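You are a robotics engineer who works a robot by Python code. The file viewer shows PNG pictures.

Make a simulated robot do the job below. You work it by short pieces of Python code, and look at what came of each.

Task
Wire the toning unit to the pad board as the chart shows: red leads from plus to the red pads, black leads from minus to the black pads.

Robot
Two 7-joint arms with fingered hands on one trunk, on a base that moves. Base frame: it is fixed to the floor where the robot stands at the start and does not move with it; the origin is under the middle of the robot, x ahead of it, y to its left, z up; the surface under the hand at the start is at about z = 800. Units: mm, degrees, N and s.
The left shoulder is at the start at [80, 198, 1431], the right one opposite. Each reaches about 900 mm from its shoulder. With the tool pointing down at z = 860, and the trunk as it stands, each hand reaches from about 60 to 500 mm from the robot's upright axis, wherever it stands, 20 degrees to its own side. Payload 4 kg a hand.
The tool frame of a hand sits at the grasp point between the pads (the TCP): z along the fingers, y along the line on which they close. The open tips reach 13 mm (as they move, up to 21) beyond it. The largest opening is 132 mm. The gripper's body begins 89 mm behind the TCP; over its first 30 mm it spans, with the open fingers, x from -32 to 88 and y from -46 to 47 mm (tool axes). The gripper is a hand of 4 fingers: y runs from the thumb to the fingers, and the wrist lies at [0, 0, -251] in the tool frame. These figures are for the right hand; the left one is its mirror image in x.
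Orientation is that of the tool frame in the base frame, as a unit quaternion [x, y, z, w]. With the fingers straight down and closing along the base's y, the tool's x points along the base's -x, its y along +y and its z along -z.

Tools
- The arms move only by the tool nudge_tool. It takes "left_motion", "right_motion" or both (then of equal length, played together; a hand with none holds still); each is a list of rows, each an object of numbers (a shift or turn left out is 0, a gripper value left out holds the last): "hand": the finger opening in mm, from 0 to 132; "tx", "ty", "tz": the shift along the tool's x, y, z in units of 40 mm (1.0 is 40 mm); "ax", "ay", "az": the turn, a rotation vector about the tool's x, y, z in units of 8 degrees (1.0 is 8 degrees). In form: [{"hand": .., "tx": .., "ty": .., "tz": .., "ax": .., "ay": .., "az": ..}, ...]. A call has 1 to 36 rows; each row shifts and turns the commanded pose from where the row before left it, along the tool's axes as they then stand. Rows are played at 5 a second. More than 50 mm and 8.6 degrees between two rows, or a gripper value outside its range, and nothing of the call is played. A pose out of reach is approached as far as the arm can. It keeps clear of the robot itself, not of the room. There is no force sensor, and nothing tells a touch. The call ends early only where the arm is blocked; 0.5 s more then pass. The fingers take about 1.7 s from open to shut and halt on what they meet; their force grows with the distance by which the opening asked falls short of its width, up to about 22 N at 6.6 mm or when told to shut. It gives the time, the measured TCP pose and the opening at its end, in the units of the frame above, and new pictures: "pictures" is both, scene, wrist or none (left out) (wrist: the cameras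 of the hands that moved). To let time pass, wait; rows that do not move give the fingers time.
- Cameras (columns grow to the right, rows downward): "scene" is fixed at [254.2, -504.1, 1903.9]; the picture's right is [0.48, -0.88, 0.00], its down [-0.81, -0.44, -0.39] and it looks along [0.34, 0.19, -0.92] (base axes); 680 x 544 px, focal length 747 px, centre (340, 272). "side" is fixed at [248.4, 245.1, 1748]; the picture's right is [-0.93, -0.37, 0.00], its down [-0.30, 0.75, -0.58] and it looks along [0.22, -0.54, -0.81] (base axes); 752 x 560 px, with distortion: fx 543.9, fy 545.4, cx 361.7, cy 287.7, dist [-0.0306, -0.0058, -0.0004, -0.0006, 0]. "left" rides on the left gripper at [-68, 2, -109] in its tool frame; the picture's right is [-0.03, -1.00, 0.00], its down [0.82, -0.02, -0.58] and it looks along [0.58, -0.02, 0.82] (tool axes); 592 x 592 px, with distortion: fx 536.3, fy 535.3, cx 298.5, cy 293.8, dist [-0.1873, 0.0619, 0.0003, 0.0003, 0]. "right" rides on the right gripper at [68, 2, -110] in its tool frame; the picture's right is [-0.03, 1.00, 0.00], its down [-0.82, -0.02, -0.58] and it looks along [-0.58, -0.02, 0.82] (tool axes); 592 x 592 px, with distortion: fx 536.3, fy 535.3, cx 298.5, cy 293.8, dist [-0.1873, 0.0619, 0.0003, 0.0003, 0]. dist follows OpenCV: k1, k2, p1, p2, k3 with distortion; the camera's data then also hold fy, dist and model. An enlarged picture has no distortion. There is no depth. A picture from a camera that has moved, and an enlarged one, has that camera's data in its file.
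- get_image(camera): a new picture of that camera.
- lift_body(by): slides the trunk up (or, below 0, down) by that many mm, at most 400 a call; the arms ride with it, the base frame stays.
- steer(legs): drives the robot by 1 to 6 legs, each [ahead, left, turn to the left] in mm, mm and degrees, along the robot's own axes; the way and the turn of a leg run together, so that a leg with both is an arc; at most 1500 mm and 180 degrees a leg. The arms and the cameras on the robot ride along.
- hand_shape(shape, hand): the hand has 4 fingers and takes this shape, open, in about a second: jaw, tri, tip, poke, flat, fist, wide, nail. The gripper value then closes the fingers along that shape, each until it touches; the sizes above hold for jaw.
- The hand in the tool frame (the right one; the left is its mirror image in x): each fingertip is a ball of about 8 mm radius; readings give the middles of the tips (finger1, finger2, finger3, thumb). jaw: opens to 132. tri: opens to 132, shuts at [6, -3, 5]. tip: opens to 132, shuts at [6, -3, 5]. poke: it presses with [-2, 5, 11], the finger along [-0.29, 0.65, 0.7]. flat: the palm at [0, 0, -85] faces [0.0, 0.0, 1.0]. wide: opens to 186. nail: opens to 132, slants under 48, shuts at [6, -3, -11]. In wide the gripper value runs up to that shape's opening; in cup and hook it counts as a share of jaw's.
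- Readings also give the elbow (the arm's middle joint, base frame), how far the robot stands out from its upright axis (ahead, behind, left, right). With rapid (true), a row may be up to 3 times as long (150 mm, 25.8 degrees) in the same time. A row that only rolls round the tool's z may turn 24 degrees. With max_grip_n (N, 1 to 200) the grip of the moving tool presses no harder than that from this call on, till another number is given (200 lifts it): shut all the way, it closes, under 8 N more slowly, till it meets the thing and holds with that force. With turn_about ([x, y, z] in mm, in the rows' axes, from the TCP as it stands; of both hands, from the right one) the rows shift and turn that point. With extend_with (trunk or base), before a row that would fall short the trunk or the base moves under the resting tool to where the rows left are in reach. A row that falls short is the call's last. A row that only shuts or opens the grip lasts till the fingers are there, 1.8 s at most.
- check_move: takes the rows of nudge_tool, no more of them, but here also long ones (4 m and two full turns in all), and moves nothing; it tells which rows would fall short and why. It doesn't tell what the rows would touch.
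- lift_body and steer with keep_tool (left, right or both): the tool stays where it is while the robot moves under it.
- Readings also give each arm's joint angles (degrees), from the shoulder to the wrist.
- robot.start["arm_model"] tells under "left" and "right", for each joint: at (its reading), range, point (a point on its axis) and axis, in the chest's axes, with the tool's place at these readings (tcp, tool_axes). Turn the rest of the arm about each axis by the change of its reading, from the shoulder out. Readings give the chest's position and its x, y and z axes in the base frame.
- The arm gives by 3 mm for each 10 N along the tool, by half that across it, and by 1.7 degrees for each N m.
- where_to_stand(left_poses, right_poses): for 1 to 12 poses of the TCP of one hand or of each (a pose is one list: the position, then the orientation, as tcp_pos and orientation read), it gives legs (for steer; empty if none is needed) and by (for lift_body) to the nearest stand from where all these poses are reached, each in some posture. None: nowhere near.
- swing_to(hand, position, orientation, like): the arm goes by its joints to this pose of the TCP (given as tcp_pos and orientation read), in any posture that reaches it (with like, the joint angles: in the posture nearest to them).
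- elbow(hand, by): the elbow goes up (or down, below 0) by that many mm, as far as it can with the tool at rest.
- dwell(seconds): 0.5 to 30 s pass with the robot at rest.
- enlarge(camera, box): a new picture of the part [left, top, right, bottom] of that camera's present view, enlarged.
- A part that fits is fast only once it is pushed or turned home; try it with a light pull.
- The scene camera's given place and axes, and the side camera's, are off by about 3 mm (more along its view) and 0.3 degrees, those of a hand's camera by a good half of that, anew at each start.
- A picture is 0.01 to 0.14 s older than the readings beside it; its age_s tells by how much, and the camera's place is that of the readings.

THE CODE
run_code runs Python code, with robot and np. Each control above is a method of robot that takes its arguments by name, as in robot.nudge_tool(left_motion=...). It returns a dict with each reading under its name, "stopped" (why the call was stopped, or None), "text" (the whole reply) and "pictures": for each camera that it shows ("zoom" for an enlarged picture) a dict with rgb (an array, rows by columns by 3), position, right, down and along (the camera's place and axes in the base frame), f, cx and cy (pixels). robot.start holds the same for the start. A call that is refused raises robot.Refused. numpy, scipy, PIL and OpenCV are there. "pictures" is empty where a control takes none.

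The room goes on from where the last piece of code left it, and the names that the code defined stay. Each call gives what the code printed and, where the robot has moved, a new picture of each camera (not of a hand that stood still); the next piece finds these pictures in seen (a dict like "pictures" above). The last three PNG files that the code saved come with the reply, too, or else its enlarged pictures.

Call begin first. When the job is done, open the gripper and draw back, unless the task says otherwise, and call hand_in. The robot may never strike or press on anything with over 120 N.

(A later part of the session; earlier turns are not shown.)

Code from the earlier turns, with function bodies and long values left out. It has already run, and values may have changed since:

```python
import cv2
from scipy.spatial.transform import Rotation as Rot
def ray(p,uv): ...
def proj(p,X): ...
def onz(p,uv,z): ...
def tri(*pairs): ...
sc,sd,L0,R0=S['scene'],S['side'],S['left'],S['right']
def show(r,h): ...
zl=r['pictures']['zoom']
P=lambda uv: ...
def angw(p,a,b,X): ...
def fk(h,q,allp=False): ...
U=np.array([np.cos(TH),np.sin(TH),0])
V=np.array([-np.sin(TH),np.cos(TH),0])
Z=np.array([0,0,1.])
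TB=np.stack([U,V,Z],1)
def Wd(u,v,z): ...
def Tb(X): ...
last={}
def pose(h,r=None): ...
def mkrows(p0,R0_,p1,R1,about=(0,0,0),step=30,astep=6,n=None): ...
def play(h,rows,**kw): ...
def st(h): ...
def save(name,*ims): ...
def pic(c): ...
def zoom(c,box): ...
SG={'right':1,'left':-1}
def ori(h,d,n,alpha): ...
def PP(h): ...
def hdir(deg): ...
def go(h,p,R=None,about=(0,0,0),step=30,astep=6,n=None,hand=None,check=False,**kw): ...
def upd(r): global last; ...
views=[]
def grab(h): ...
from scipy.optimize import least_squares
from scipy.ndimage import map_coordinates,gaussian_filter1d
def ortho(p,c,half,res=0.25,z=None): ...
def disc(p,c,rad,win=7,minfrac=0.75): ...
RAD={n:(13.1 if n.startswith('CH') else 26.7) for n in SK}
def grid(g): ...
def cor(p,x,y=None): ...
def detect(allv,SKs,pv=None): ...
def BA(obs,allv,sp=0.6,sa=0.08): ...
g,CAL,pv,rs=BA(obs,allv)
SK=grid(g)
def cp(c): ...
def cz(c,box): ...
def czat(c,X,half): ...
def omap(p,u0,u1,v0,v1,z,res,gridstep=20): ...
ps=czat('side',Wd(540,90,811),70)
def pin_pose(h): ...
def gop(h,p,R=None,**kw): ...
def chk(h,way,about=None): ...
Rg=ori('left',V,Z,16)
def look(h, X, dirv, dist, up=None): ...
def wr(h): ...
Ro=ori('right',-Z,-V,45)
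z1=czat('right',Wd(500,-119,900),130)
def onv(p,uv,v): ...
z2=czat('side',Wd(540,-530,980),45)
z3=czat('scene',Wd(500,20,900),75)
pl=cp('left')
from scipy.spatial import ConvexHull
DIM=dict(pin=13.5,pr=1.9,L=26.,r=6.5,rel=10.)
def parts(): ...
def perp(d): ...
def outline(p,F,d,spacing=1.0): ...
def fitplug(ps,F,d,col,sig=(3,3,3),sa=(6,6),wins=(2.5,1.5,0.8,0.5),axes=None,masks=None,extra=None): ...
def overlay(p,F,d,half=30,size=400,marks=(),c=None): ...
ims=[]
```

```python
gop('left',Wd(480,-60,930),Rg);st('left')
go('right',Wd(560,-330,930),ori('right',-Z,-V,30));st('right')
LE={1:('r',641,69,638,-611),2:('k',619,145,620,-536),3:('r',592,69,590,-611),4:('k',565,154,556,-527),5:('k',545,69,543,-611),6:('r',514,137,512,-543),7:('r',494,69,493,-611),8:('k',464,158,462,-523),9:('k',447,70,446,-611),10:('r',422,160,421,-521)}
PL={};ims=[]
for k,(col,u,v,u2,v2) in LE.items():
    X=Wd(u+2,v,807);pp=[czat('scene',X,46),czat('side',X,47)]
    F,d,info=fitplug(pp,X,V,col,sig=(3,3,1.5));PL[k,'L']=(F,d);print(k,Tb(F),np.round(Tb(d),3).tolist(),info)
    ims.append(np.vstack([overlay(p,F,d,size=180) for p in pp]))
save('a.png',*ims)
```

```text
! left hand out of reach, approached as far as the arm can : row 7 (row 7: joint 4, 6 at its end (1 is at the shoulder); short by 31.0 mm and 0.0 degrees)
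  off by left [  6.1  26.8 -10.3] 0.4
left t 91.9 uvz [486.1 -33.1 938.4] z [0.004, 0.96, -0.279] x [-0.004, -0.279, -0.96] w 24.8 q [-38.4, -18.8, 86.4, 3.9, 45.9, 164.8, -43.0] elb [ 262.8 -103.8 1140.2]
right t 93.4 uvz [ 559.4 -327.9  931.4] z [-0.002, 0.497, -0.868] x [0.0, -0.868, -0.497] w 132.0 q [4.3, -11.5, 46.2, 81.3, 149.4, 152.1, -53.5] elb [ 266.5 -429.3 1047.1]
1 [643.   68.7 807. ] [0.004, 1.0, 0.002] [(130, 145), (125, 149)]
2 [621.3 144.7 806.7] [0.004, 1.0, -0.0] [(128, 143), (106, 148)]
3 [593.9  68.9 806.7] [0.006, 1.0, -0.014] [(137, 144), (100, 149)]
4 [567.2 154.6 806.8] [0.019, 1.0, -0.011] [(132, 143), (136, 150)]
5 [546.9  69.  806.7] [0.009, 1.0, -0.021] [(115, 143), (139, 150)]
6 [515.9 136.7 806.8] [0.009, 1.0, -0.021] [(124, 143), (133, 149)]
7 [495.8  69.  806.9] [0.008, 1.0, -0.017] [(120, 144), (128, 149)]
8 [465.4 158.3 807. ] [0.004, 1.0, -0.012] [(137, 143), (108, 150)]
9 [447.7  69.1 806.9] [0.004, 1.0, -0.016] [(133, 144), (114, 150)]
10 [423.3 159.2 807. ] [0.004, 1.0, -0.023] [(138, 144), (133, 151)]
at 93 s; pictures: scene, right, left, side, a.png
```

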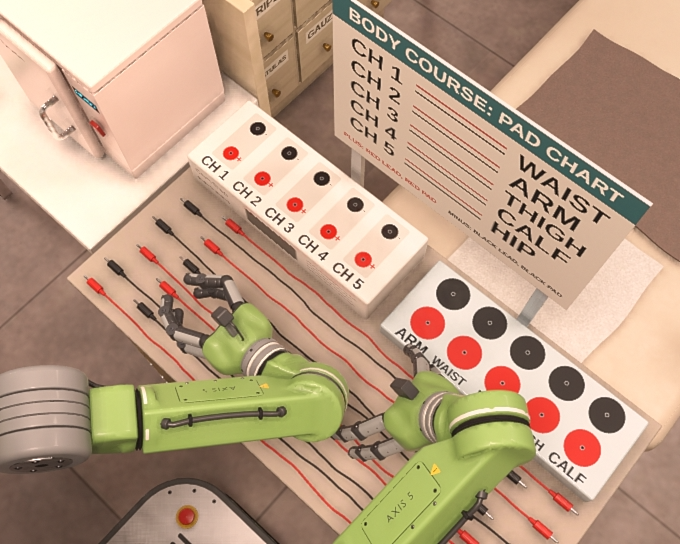

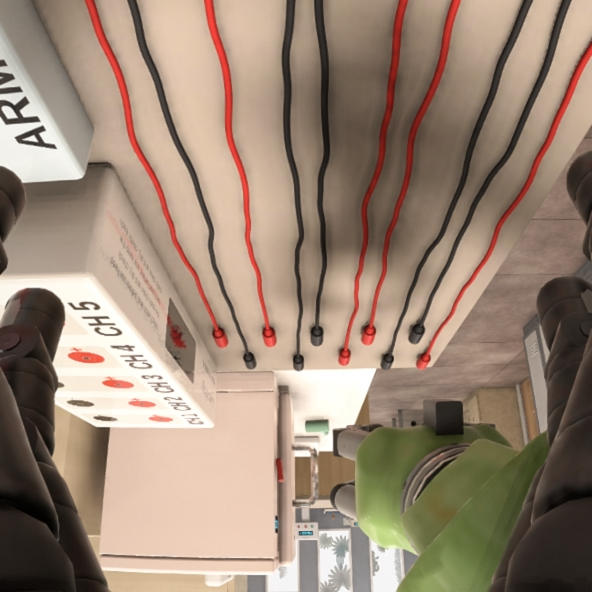

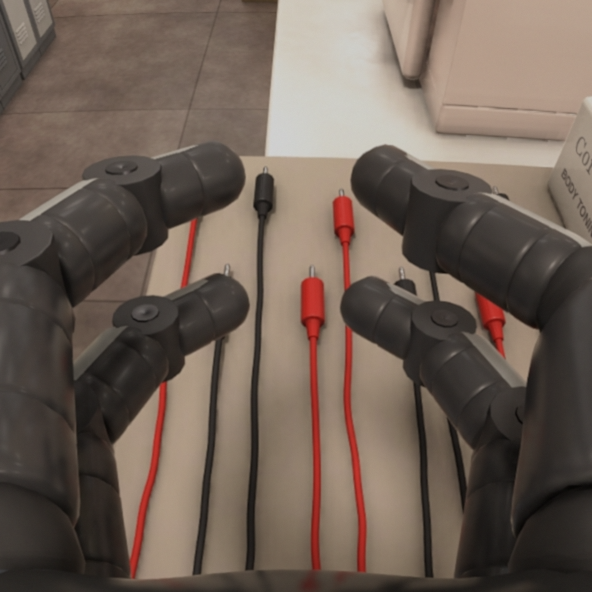

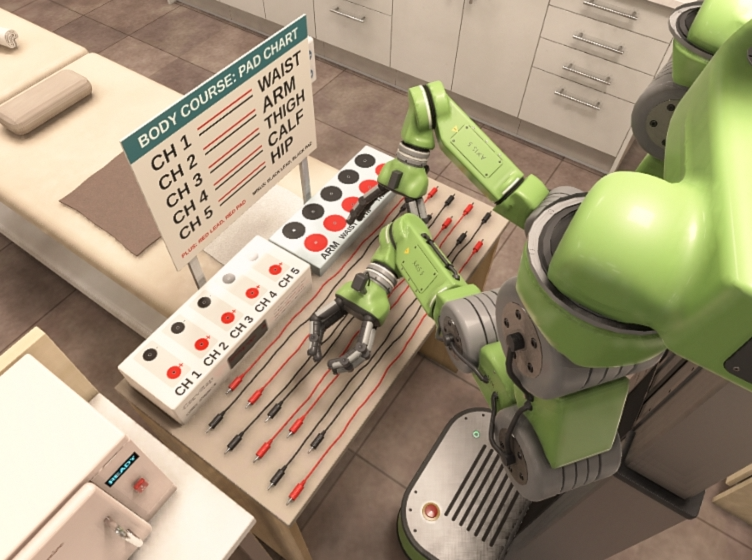

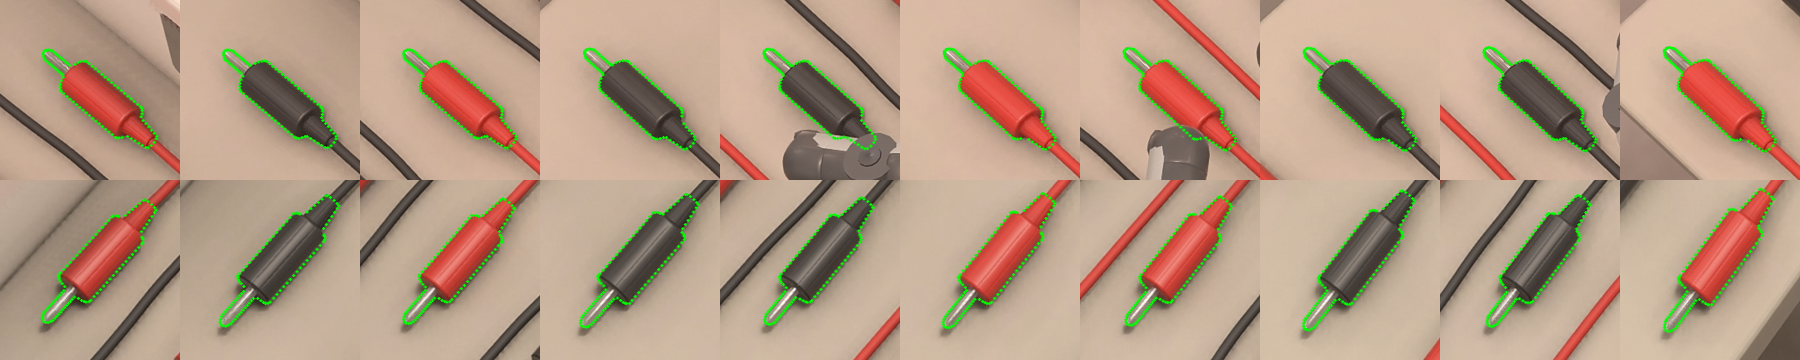

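```python
def settle(h,p,R,tol=0.9,n=3):
    for i in range(n):
        q,Rq=pin_pose(h)
        if np.linalg.norm(q-p)<tol and np.degrees(Rot.from_matrix(Rq.T@R).magnitude())<0.5: break
        gop(h,p,R,n=1)
def rel(h,dp,n=None,step=10,hand=None,**kw):
    p,R=pose(h);rows=mkrows(p,R,p+np.array(dp,float),R,step=step,n=n)
    if hand is not None: rows[0]['hand']=hand
    return play(h,rows,**kw)
ZT=800.4
go('right',Wd(560,-450,930),ori('right',-Z,-V,30))
F,d=PL[8,'L'];d=d*[1,1,0];d/=np.linalg.norm(d)
Rg=ori('left',d,Z,16);G=F-20.5*d;G[2]=ZT+8.3
gop('left',G+60*Z,Rg,hand=22);gop('left',G+20*Z,Rg,step=15);settle('left',G+20*Z,Rg);st('left');wr('left')
print(Tb(pin_pose('left')[0]),Tb(G),last['left_fingertips'])
pw=czat('left',F,130)
F2,d2,info=fitplug([pw],F,PL[8,'L'][1],'k',sig=(1.5,1.5,1.5),sa=(.5,.5));print('seen-true',Tb(F2-F),info)
save('a.png',overlay(pw,F2,d2,40,500))
```

```text
off by right [ 1.  -3.1 -5.6] 0.2
  off by left [1.1 4.7 1.1] 0.3
  off by left [-0.  -2.6 -3.1] 0.2
left t 99.3 uvz [464.9 138.1 847.4] z [0.003, 0.959, -0.284] x [-0.001, -0.284, -0.959] w 21.1 q [-14.3, -32.5, 64.3, 35.8, 70.6, 118.3, -14.4] elb [ 202.3  -38.8 1067.8]
left J3 [  86.2   -6.6 1192.1] J4 [ 201.7  -35.9 1068.5] wrist [ 461.9 -101.9  919.1] ax5 [-0.9, 0.23, 0.38] ax6 [-0.22, -0.24, 0.95]
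[464.9 137.8 828.7] [465.3 137.8 808.7] [[-17.5, 19.7, 4.2], [17.9, 19.3, 5.1], [18.3, -19.4, 5.2], [-18.4, -18.9, 6.0]]
seen-true [ 0.7  2.4 -3.2] [(118, 139)]
at 99 s; pictures: scene, right, left, side, a.png
```

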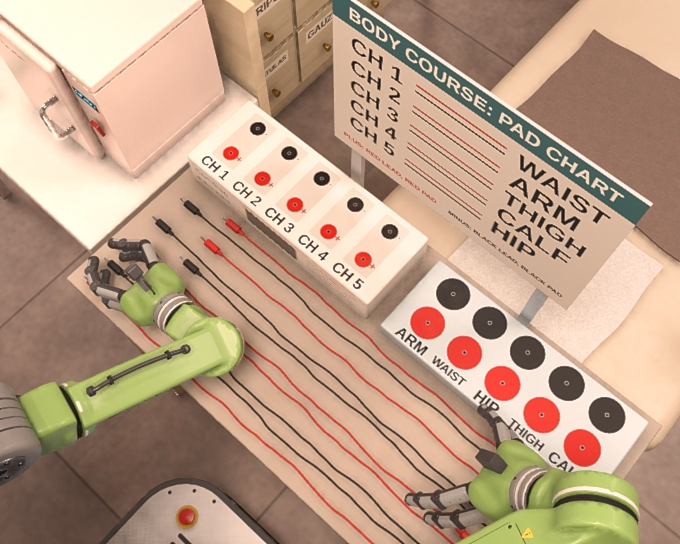

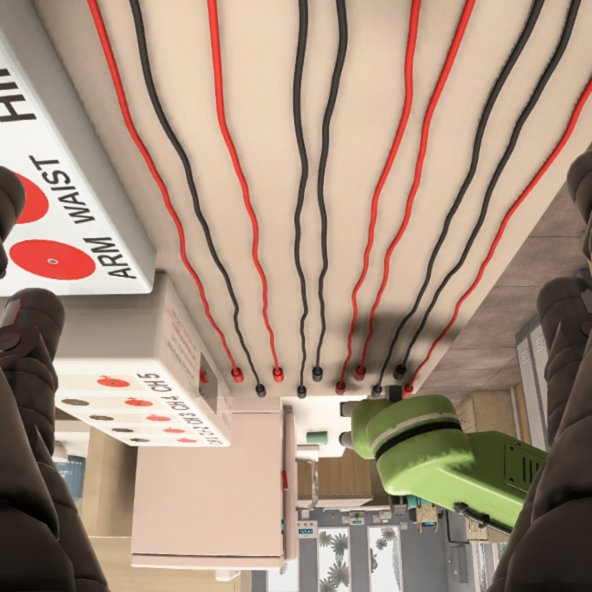

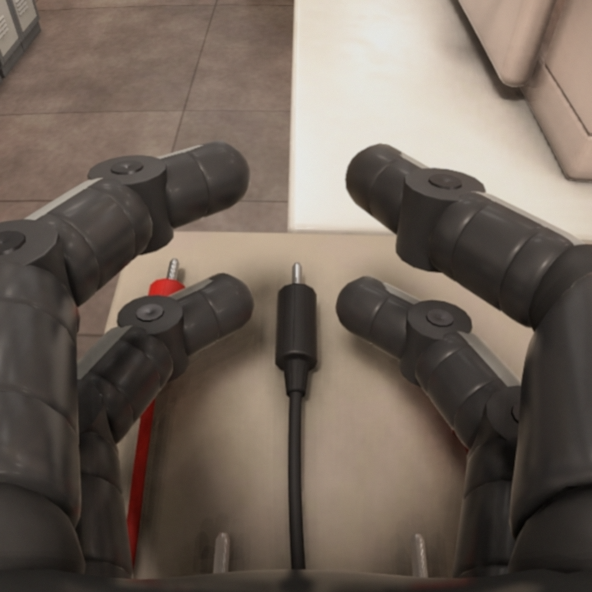

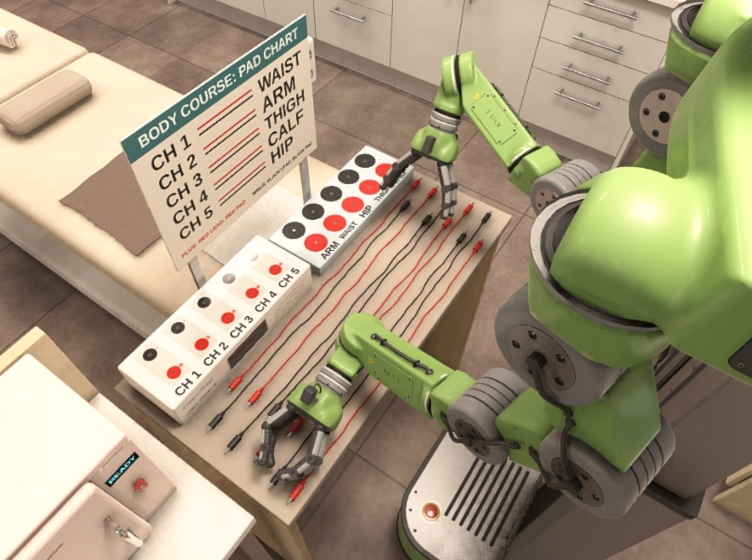

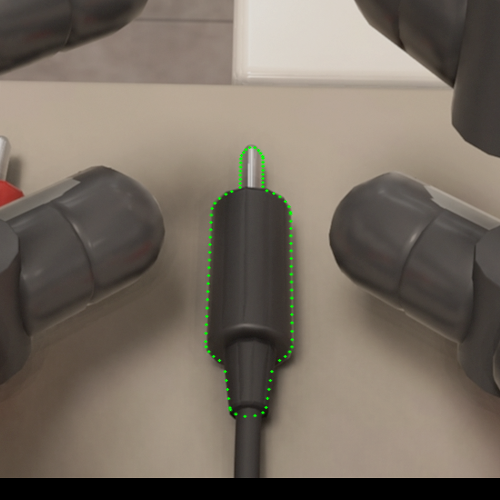

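```python
def pr(h,s=''): print(s,'t',last['t'],Tb(pin_pose(h)[0]),'w',last[h+'_width'])
rel('left',-12*Z,step=5);pr('left');upd(robot.dwell(seconds=0.5));pr('left');upd(robot.dwell(seconds=0.5));pr('left')
q=pin_pose('left')[0];rel('left',G+3*Z-q,step=3);pr('left');upd(robot.dwell(seconds=0.5));pr('left')
q=pin_pose('left')[0];rel('left',G-q,step=2);pr('left');upd(robot.dwell(seconds=0.5));pr('left')
print(last['left_fingertips'])
pw=czat('left',F,130);pp=[czat('scene',F,46),czat('side',F,47)]
save('a.png',overlay(pw,F,d,40,500),*[overlay(p,F,d,40,500) for p in pp])
```

```text
t 100.3 [465.5 138.9 817.5] w 21.1
 t 100.8 [465.4 139.  817.6] w 21.1
 t 101.3 [465.4 139.  817.7] w 21.1
 t 102.2 [466.3 138.4 811.5] w 21.1
 t 102.7 [466.2 138.3 811.6] w 21.1
 t 103.6 [466.8 137.3 807.4] w 21.1
 t 104.2 [466.6 137.4 807.4] w 21.1
[[-17.5, 19.7, 4.2], [17.9, 19.3, 5.1], [18.3, -19.4, 5.2], [-18.4, -18.9, 6.0]]
at 104 s; pictures: scene, left, side, a.png
```

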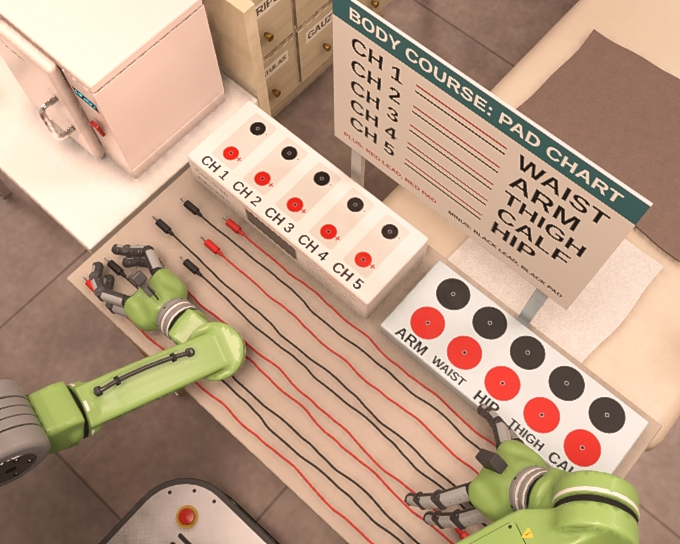

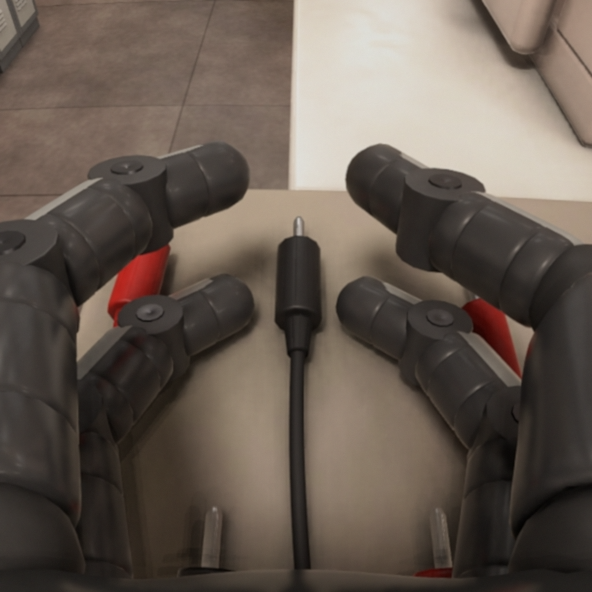

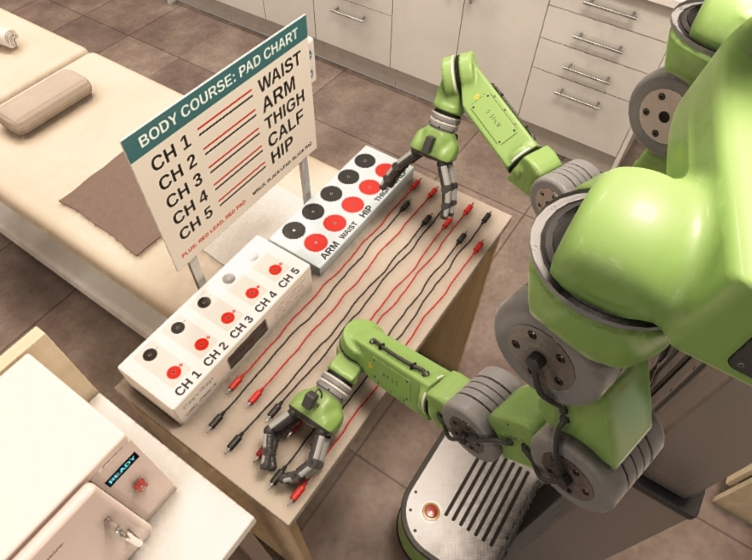

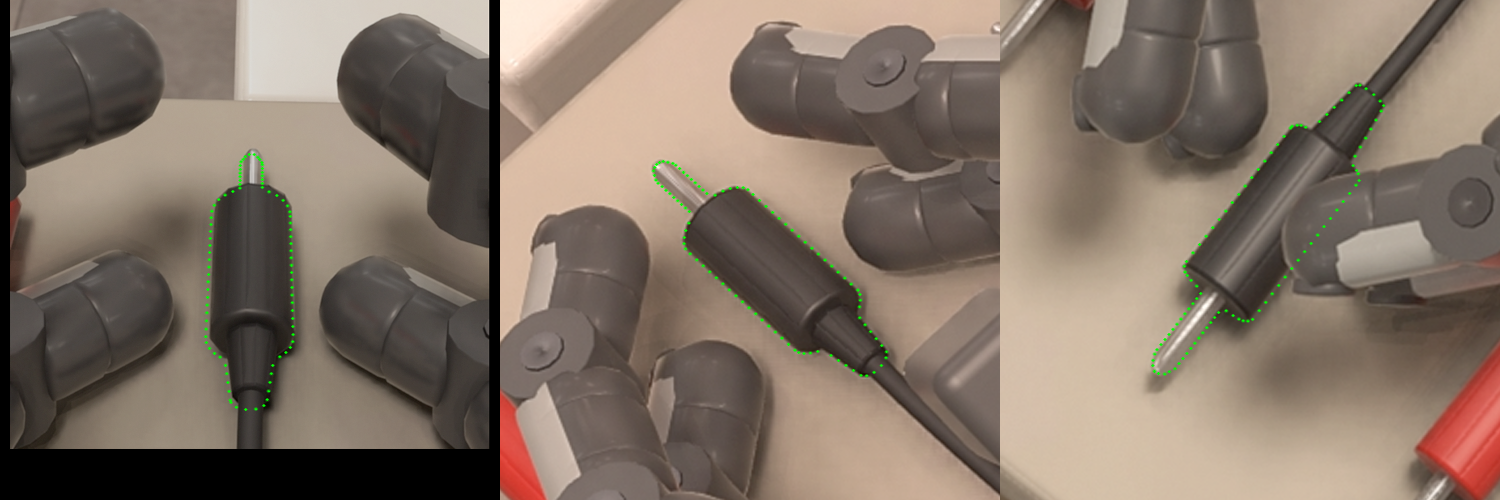

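```python
rel('left',0.7*Z,n=1)
play('left',[{'hand':15}]);pr('left');play('left',[{'hand':5},{},{}]);pr('left');print(last['left_fingertips'])
def see(h,F,d,col,use=('scene','side'),half=40,size=450,sig=(2,2,2),sa=(5,5),marks=(),fit=True,wins=(2.5,1.5,0.8,0.5)):
    pp={c:czat(c,F,47) for c in ('scene','side')};pp[h]=czat(h,F,130)
    info=None
    if fit: F,d,info=fitplug([pp[c] for c in use],F,d,col,sig=sig,sa=sa,wins=wins)
    return F,d,info,np.hstack([overlay(pp[c],F,d,half,size,marks) for c in (h,'scene','side')]),pp
def inhand(h,F,d):
    q,R=pin_pose(h);return R.T@(F-q),R.T@d
def fromhand(h,f,dt):
    q,R=pin_pose(h);return q+R@f,R@dt
F1,d1,info,im1,_=see('left',F,d,'k');f,dt=inhand('left',F1,d1);print(Tb(F1),Tb(d1).round(3).tolist(),info,f,dt.round(3).tolist())
rel('left',25*Z,step=6);pr('left');print(last['left_fingertips'])
F2,d2,info,im2,_=see('left',*fromhand('left',f,dt),'k');f,dt=inhand('left',F2,d2);print(Tb(F2),Tb(d2).round(3).tolist(),info,f,dt.round(3).tolist())
save('a.png',np.vstack([im1,im2]))
```

```text
t 105.7 [465.3 137.9 809.3] w 15.7
 t 107.2 [465.3 137.6 809.5] w 4.8
[[-17.4, 9.6, 6.0], [18.0, 13.2, 5.7], [19.3, -12.5, 6.1], [-17.8, -10.3, 5.2]]
[464.4 158.8 807.9] [-0.01, 1.0, 0.027] [(82, 144), (78, 149)] [-4.5  1.  20.8] [-0.309, 0.013, 0.951]
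 t 108.7 [463.9 136.1 832.9] w 5.0
[[-17.4, 9.6, 6.0], [18.2, 11.6, 6.0], [18.1, -12.4, 4.9], [-17.8, -10.3, 5.2]]
[463.3 157.5 831.7] [-0.001, 1.0, 0.015] [(79, 143), (69, 149)] [-4.9  0.6 20.8] [-0.297, 0.003, 0.955]
at 109 s; pictures: scene, left, side, a.png
```

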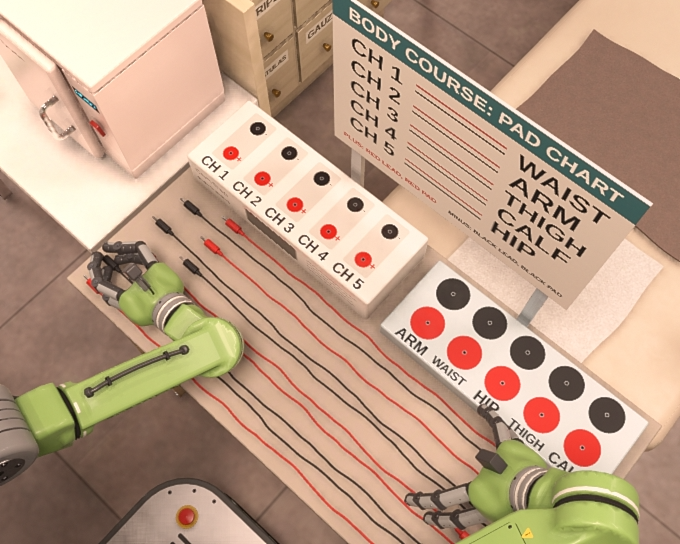

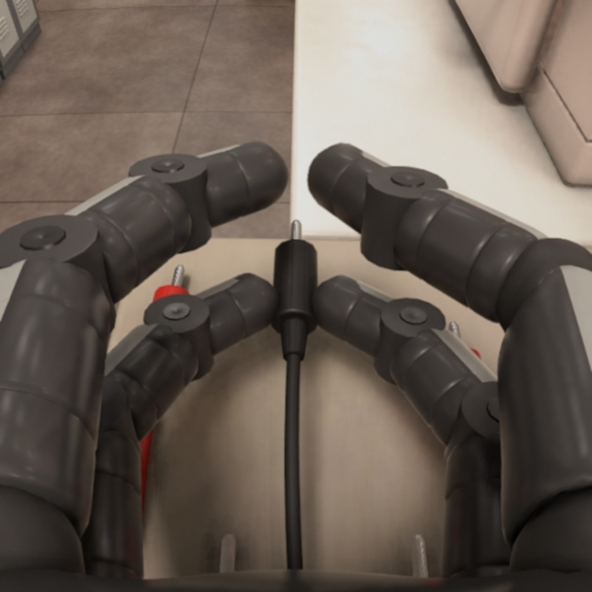

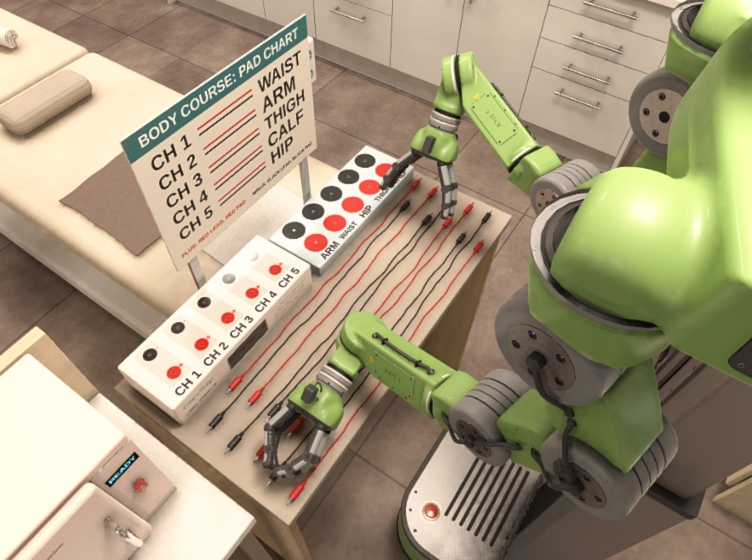

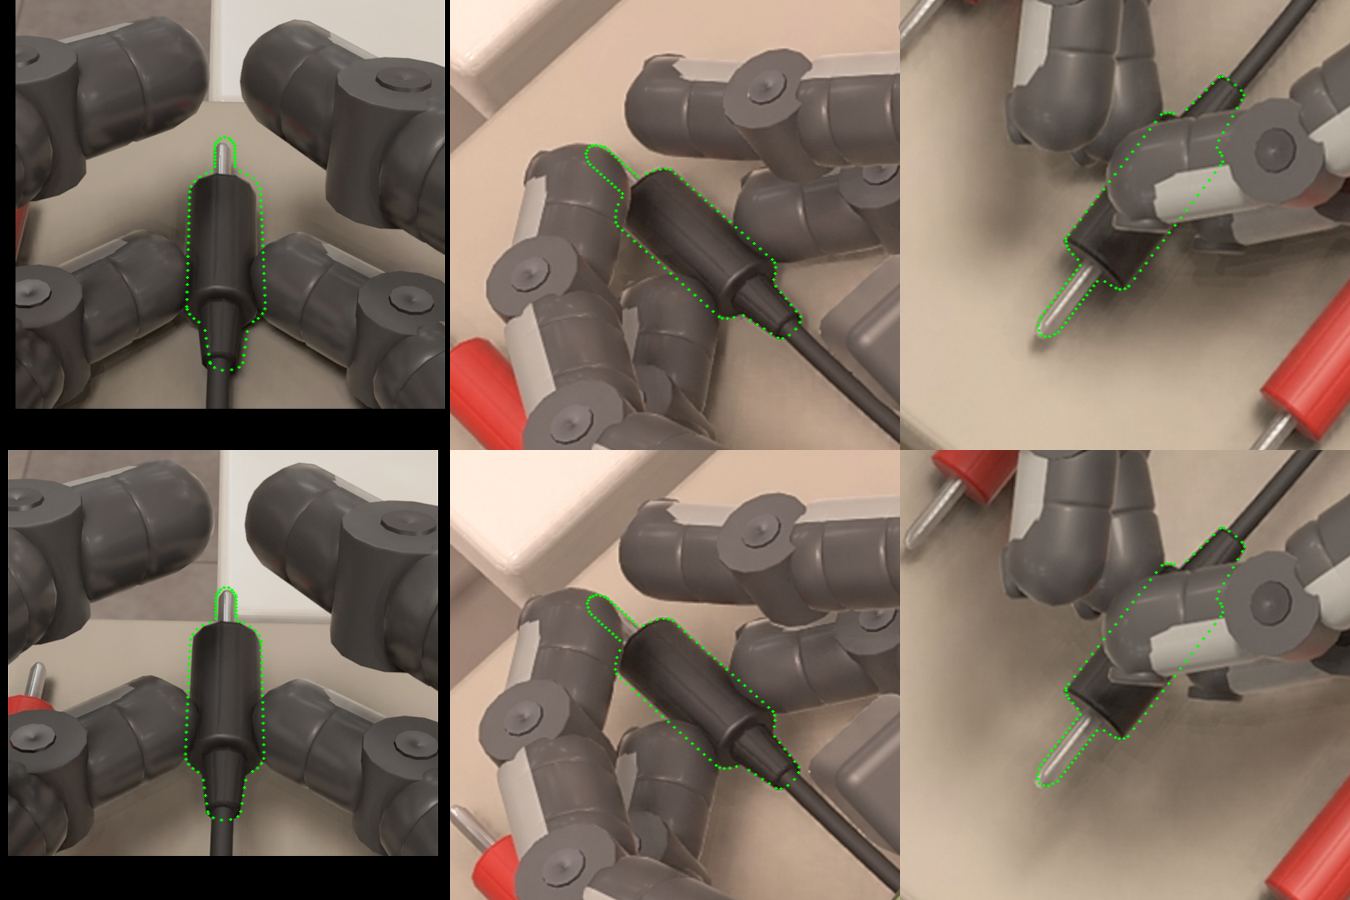

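```python
HELD={'left':(f,dt)}
def Rfor(h,n):
    # tool orientation that puts the held plug straight down with the camera side towards n
    f,dt=HELD[h];c=np.array([SG[h],0,0.]);nt=c-dt*(c@dt);nt/=np.linalg.norm(nt)
    A=np.stack([dt,nt,np.cross(dt,nt)],1);n=np.array(n,float)
    B=np.stack([-Z,n,np.cross(-Z,n)],1);return B@A.T
R1=Rfor('left',V)
chk('left',[(Wd(480,110,880),pose('left')[1]),(Wd(600,-20,930),R1),(Wd(720,-130,930),Rfor('left',hdir(135)))])
gop('left',Wd(480,110,880),step=20)
gop('left',Wd(600,-20,930),R1,step=20,astep=5);st('left');wr('left')
F2,d2,info,im2,_=see('left',*fromhand('left',*HELD['left']),'k',half=60);f,dt=inhand('left',F2,d2);print(Tb(F2),Tb(d2).round(3).tolist(),info,f,dt.round(3).tolist())
save('a.png',im2)
```

```text
12 every row is in reach
  off by left [ 3.8  0.4 -0. ] 0.2
left t 114.1 uvz [603.8  -1.  929.4] z [0.001, -0.295, -0.955] x [-0.0, -0.955, 0.295] w 4.7 q [13.6, -11.4, 75.4, 41.4, 144.1, 139.4, -62.1] elb [ 305.7    3.7 1124.1]
left J3 [ 142.2  -35.7 1165.3] J4 [ 304.1    3.7 1124. ] wrist [ 599.1   75.8 1170.1] ax5 [-0.94, -0.23, -0.26] ax6 [-0.77, 0.54, 0.36]
[602.3 -22.2 907.1] [0.008, 0.02, -1.0] [(52, 93), (0, 0)] [-4.3  1.5 22.6] [-0.315, -0.007, 0.949]
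at 114 s; pictures: scene, left, side, a.png
```

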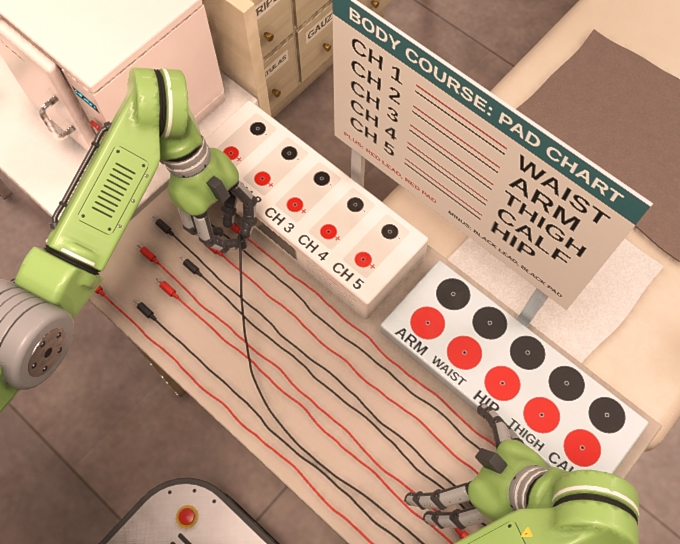

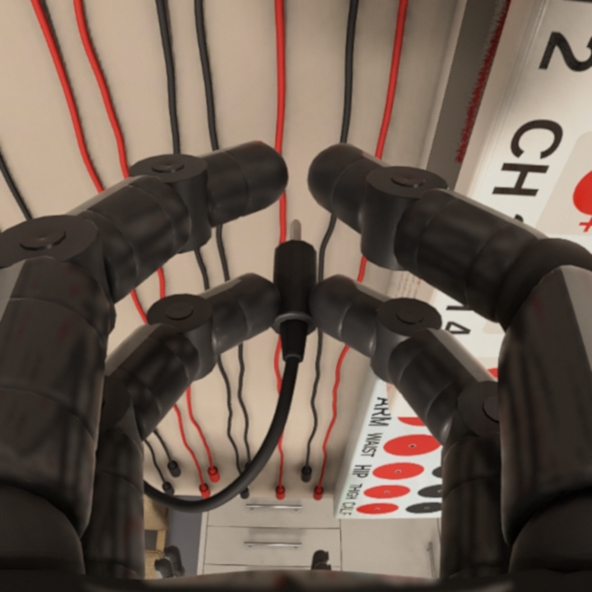

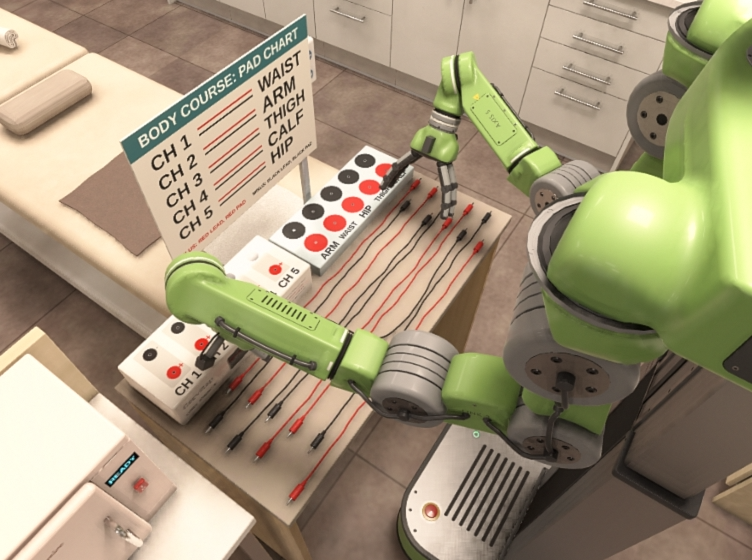

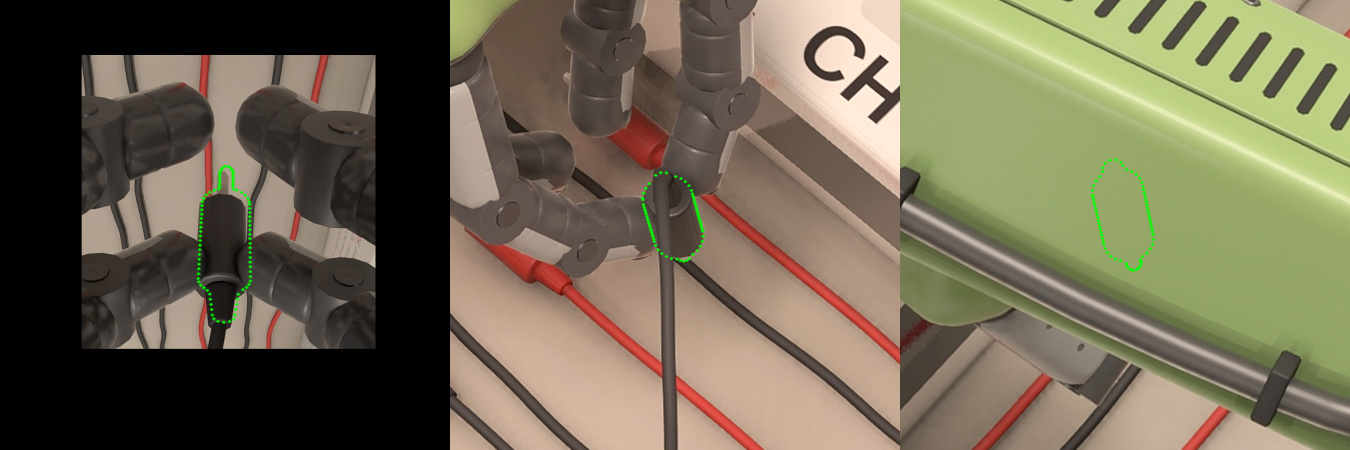

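```python
scc,sdc=cor(sc,CAL['scene']),cor(sd,CAL['side'])
for n,a,b in [('BL',(334.5,135),(176.5,271)),('TR',(651,205),(305,15)),('BR',(571,309),(315.5,153))]:
    X,e=tri((scc,a),(sdc,b));print(n,Tb(X),e)
X,e=tri((cor(views[2]['p'],CAL['left'],pv[5]),(336,441)),(sdc,(176.5,271)));print(Tb(X),e)
def tipof(h):
    F,d=fromhand(h,*HELD[h]);return F+d*DIM['pin']
def gotip(h,X,R,**kw):
    f,dt=HELD[h];return go(h,X,R,about=PP(h)+f+dt*DIM['pin'],**kw)
DIM.update(r=6.3,pr=1.7,pin=13.3,L=25.8)
K=SK['CH5k'];R2=Rfor('left',hdir(145))
gotip('left',K+25*Z-40*U+20*V,R2,step=20,astep=5);st('left');wr('left')
Ro=ori('right',-Z,hdir(245),35)
p_,R_=look('right',K+10*Z,Ro@np.array([-.58,-.02,.82]),260,up=Z);
pc=K+15*Z-(Ro@np.array([-.58,-.02,.82]))*270;pt=pc-Ro@np.array([68,2,-110]);print(Tb(pc),Tb(pt))
chk('right',[(pt,Ro)],about=(0,0,0))
```

```text
BL [815.3 -15.5 949.8] [1.2 1.2]
TR [ 815.3 -436.4 1248.4] [0.7 0.7]
BR [ 826.1 -441.8  926.2] [4. 4.]
[818.2 -16.1 947.7] [0.1 0.1]
left t 117.1 uvz [ 718.  -129.   935.5] z [0.249, -0.17, -0.954] x [0.784, -0.543, 0.301] w 4.8 q [-6.8, 7.4, 50.5, 52.4, 149.4, 116.1, 24.9] elb [ 356.4  -53.6 1105.7]
left J3 [ 197.1  -32.3 1163.3] J4 [ 357.4  -51.2 1104.4] wrist [ 654.1  -85.8 1176.3] ax5 [-0.93, 0.11, -0.35] ax6 [-0.53, 0.81, 0.24]
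[ 663.5 -389.9  982. ] [ 715.5 -283.1  930.9]
3 right hand would fall short: row 3 (row 3: joint 5 at its end (1 is at the shoulder); short by 69.0 mm and 7.0 degrees; another posture of the arm reaches the last pose; with extend_with the robot looks for a place from which the rows are in reach)
at 117 s; pictures: scene, left, side
```

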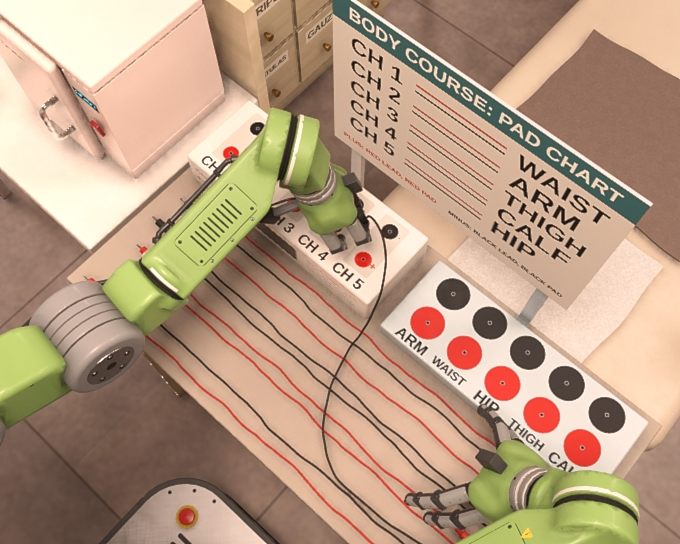

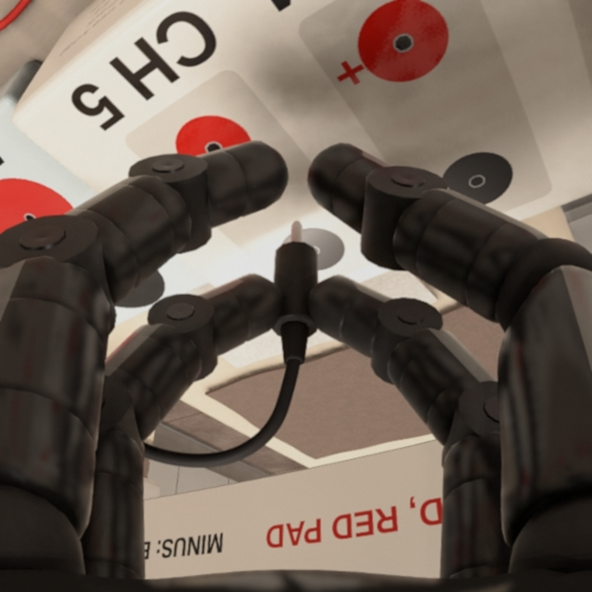

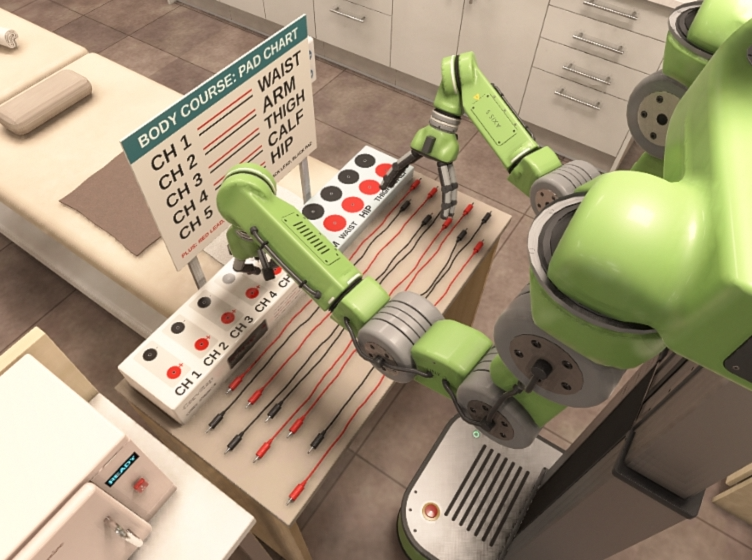

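```python
def watch(h,X,az,dist,al=40,do=True):
    Ro=ori(h,-Z,hdir(az),al)
    pc=np.array(X)-(Ro@np.array([-.58*SG[h],-.02,.82]))*dist;pt=pc-Ro@np.array([68*SG[h],2,-110])
    c=chk(h,[(pt,Ro)],about=(0,0,0));print(Tb(pt))
    if do and 'every row' in c['text']: go(h,pt,Ro);return True
    return False
watch('right',K+20*Z,232,300,38)
R2=Rfor('left',hdir(150))
gotip('left',K+9*Z,R2,step=10);upd(robot.dwell(seconds=0.5));st('left');print(Tb(tipof('left')-K))
pw=czat('left',K+5*Z,130);po=czat('right',K+15*Z,60);pscn=czat('scene',K+10*Z,47)
F,d=fromhand('left',*HELD['left'])
save('a.png',*[overlay(p,F,d,35,560,marks=[K],c=K+15*Z) for p in (pw,po,pscn)])
```

```text
3 right hand would fall short: row 2, 3 (row 2: joint 5 at its end (1 is at the shoulder); short by 7.0 mm and 1.0 degrees; another posture of the arm reaches the last pose; with extend_with the robot looks for a place from which the rows are in reach)
[ 670.1 -290.2  937.4]
left t 120.6 uvz [ 759.4 -151.4  919.1] z [0.256, -0.144, -0.956] x [0.826, -0.481, 0.294] w 5.0 q [-9.4, 19.7, 40.1, 44.7, 151.6, 107.2, 35.5] elb [ 394.4  -63.3 1117.4]
[ 0.2 -1.1  9.5]
at 122 s; pictures: scene, left, side, a.png
```

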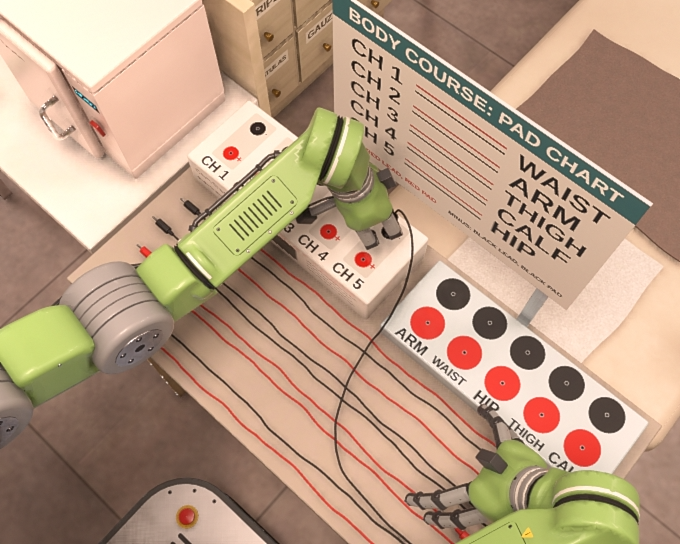

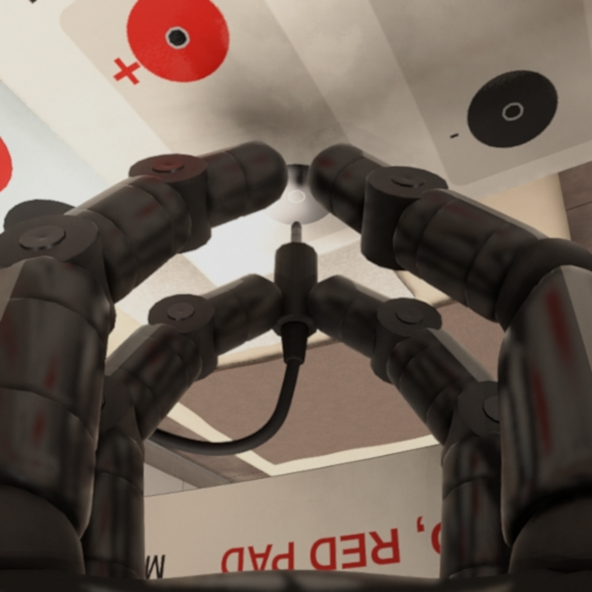

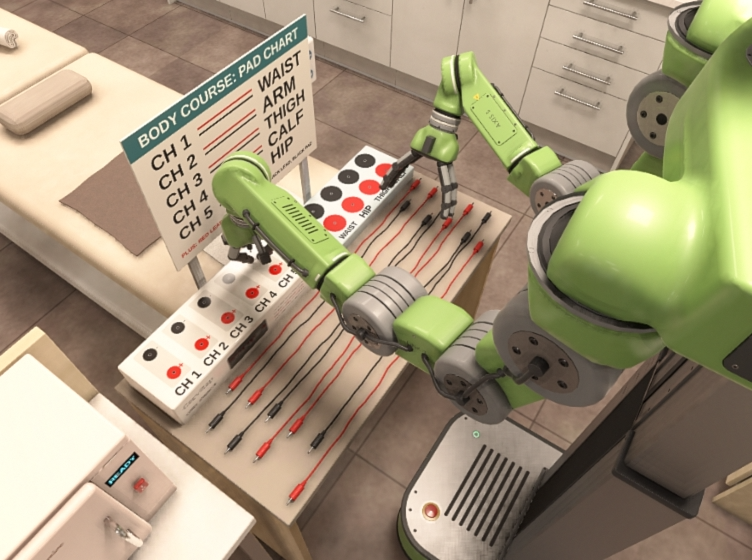

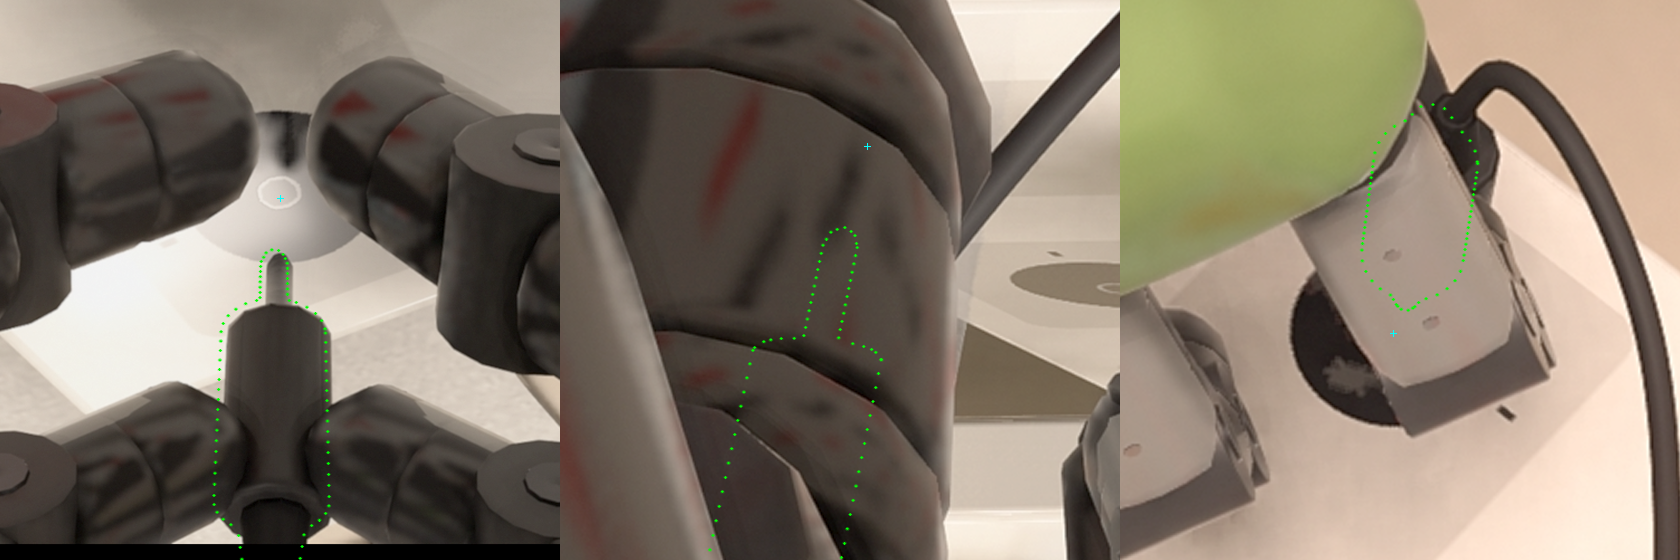

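```python
ok=None
for (u,v,z,az,al) in [(640,-330,900,225,25),(620,-340,900,222,22),(600,-350,890,220,20),(600,-400,890,225,22)]:
    Ro=ori('right',-Z,hdir(az),al);c=chk('right',[(Wd(u,v,z),Ro)],about=(0,0,0))
    if ok is None and 'every row' in c['text']: ok=(Wd(u,v,z),Ro)
print(Tb(ok[0]))
```

```text
4 every row is in reach
4 every row is in reach
4 every row is in reach
4 every row is in reach
[ 640. -330.  900.]
at 125 s; pictures: scene, side
```

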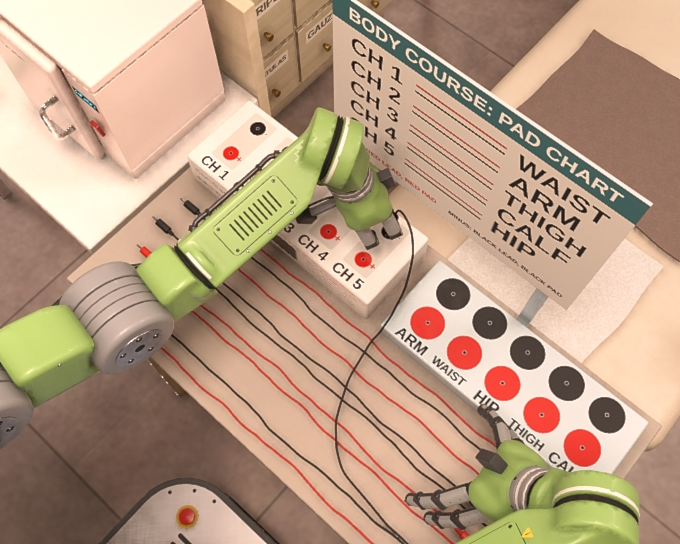

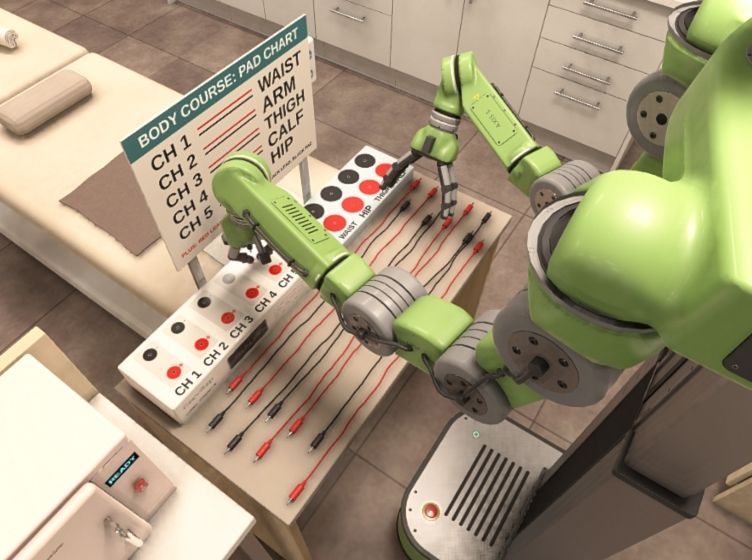

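```python
go('right',Wd(630,-335,905),ori('right',-Z,hdir(228),25));upd(robot.dwell(seconds=0.5))
def locate(h,verbose=False):
    raw=pic(h);y=np.zeros(6);used=[]
    for it in range(2):
        q=cor(raw,CAL[h],y);ob=[]
        for n in SK:
            d=disc(q,SK[n],RAD[n],win=3.5 if it==0 else 2.5,minfrac=0.55)
            if d and abs(d[2]-RAD[n])<0.7: ob.append((n,d[0],d[3]))
        if not ob: return y,[]
        X=np.array([SK[o[0]] for o in ob]);T=np.array([o[1] for o in ob]);w=np.array([o[2]**3 for o in ob])[:,None]
        f=least_squares(lambda y:np.r_[(w*(proj(cor(raw,CAL[h],y),X)-T)/0.2).ravel(),y/np.array([.8]*3+[.08]*3)],y,loss='soft_l1');y=f.x
    return y,[o[0] for o in ob]
def zl_at(h,X,half,y):
    raw=pic(h);uv=proj(cor(raw,CAL[h],y),X);x=min(max(uv[0],half),592-half);yy=min(max(uv[1],half),592-half)
    return cor(zoom(h,[x-half,yy-half,x+half,yy+half]),CAL[h],y)
yl,ul=locate('left');yr,ur=locate('right');print(yl.round(2).tolist(),ul,yr.round(2).tolist(),ur)
pw=zl_at('left',K+15*Z,110,yl);po=zl_at('right',K+20*Z,55,yr)
F,d=fromhand('left',*HELD['left'])
F2,d2,info=fitplug([pw,po],F,d,'k',sig=(1.5,1.5,1.5),sa=(2,2));print(Tb(F2+d2*DIM['pin']-K),Tb(d2).round(3).tolist(),info,'pred',Tb(tipof('left')-K))
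save('a.png',*[overlay(p,F2,d2,35,600,marks=[K],c=K+15*Z) for p in (pw,po)])
```

```text
[0.13, 0.82, 0.48, -0.02, 0.0, 0.0] ['CH4k', 'CH5r'] [0.19, -0.74, 0.35, 0.01, -0.03, 0.11] ['CH1k', 'CH3r', 'CH3k', 'CH4r', 'CH4k', 'CH5r', 'CH5k', 'ARMr', 'ARMk', 'WAISTr', 'WAISTk']
[ 2.6 -1.5  9. ] [-0.027, 0.007, -1.0] [(83, 134), (89, 147)] pred [ 0.2 -0.6  9.4]
at 128 s; pictures: scene, right, side, a.png
```

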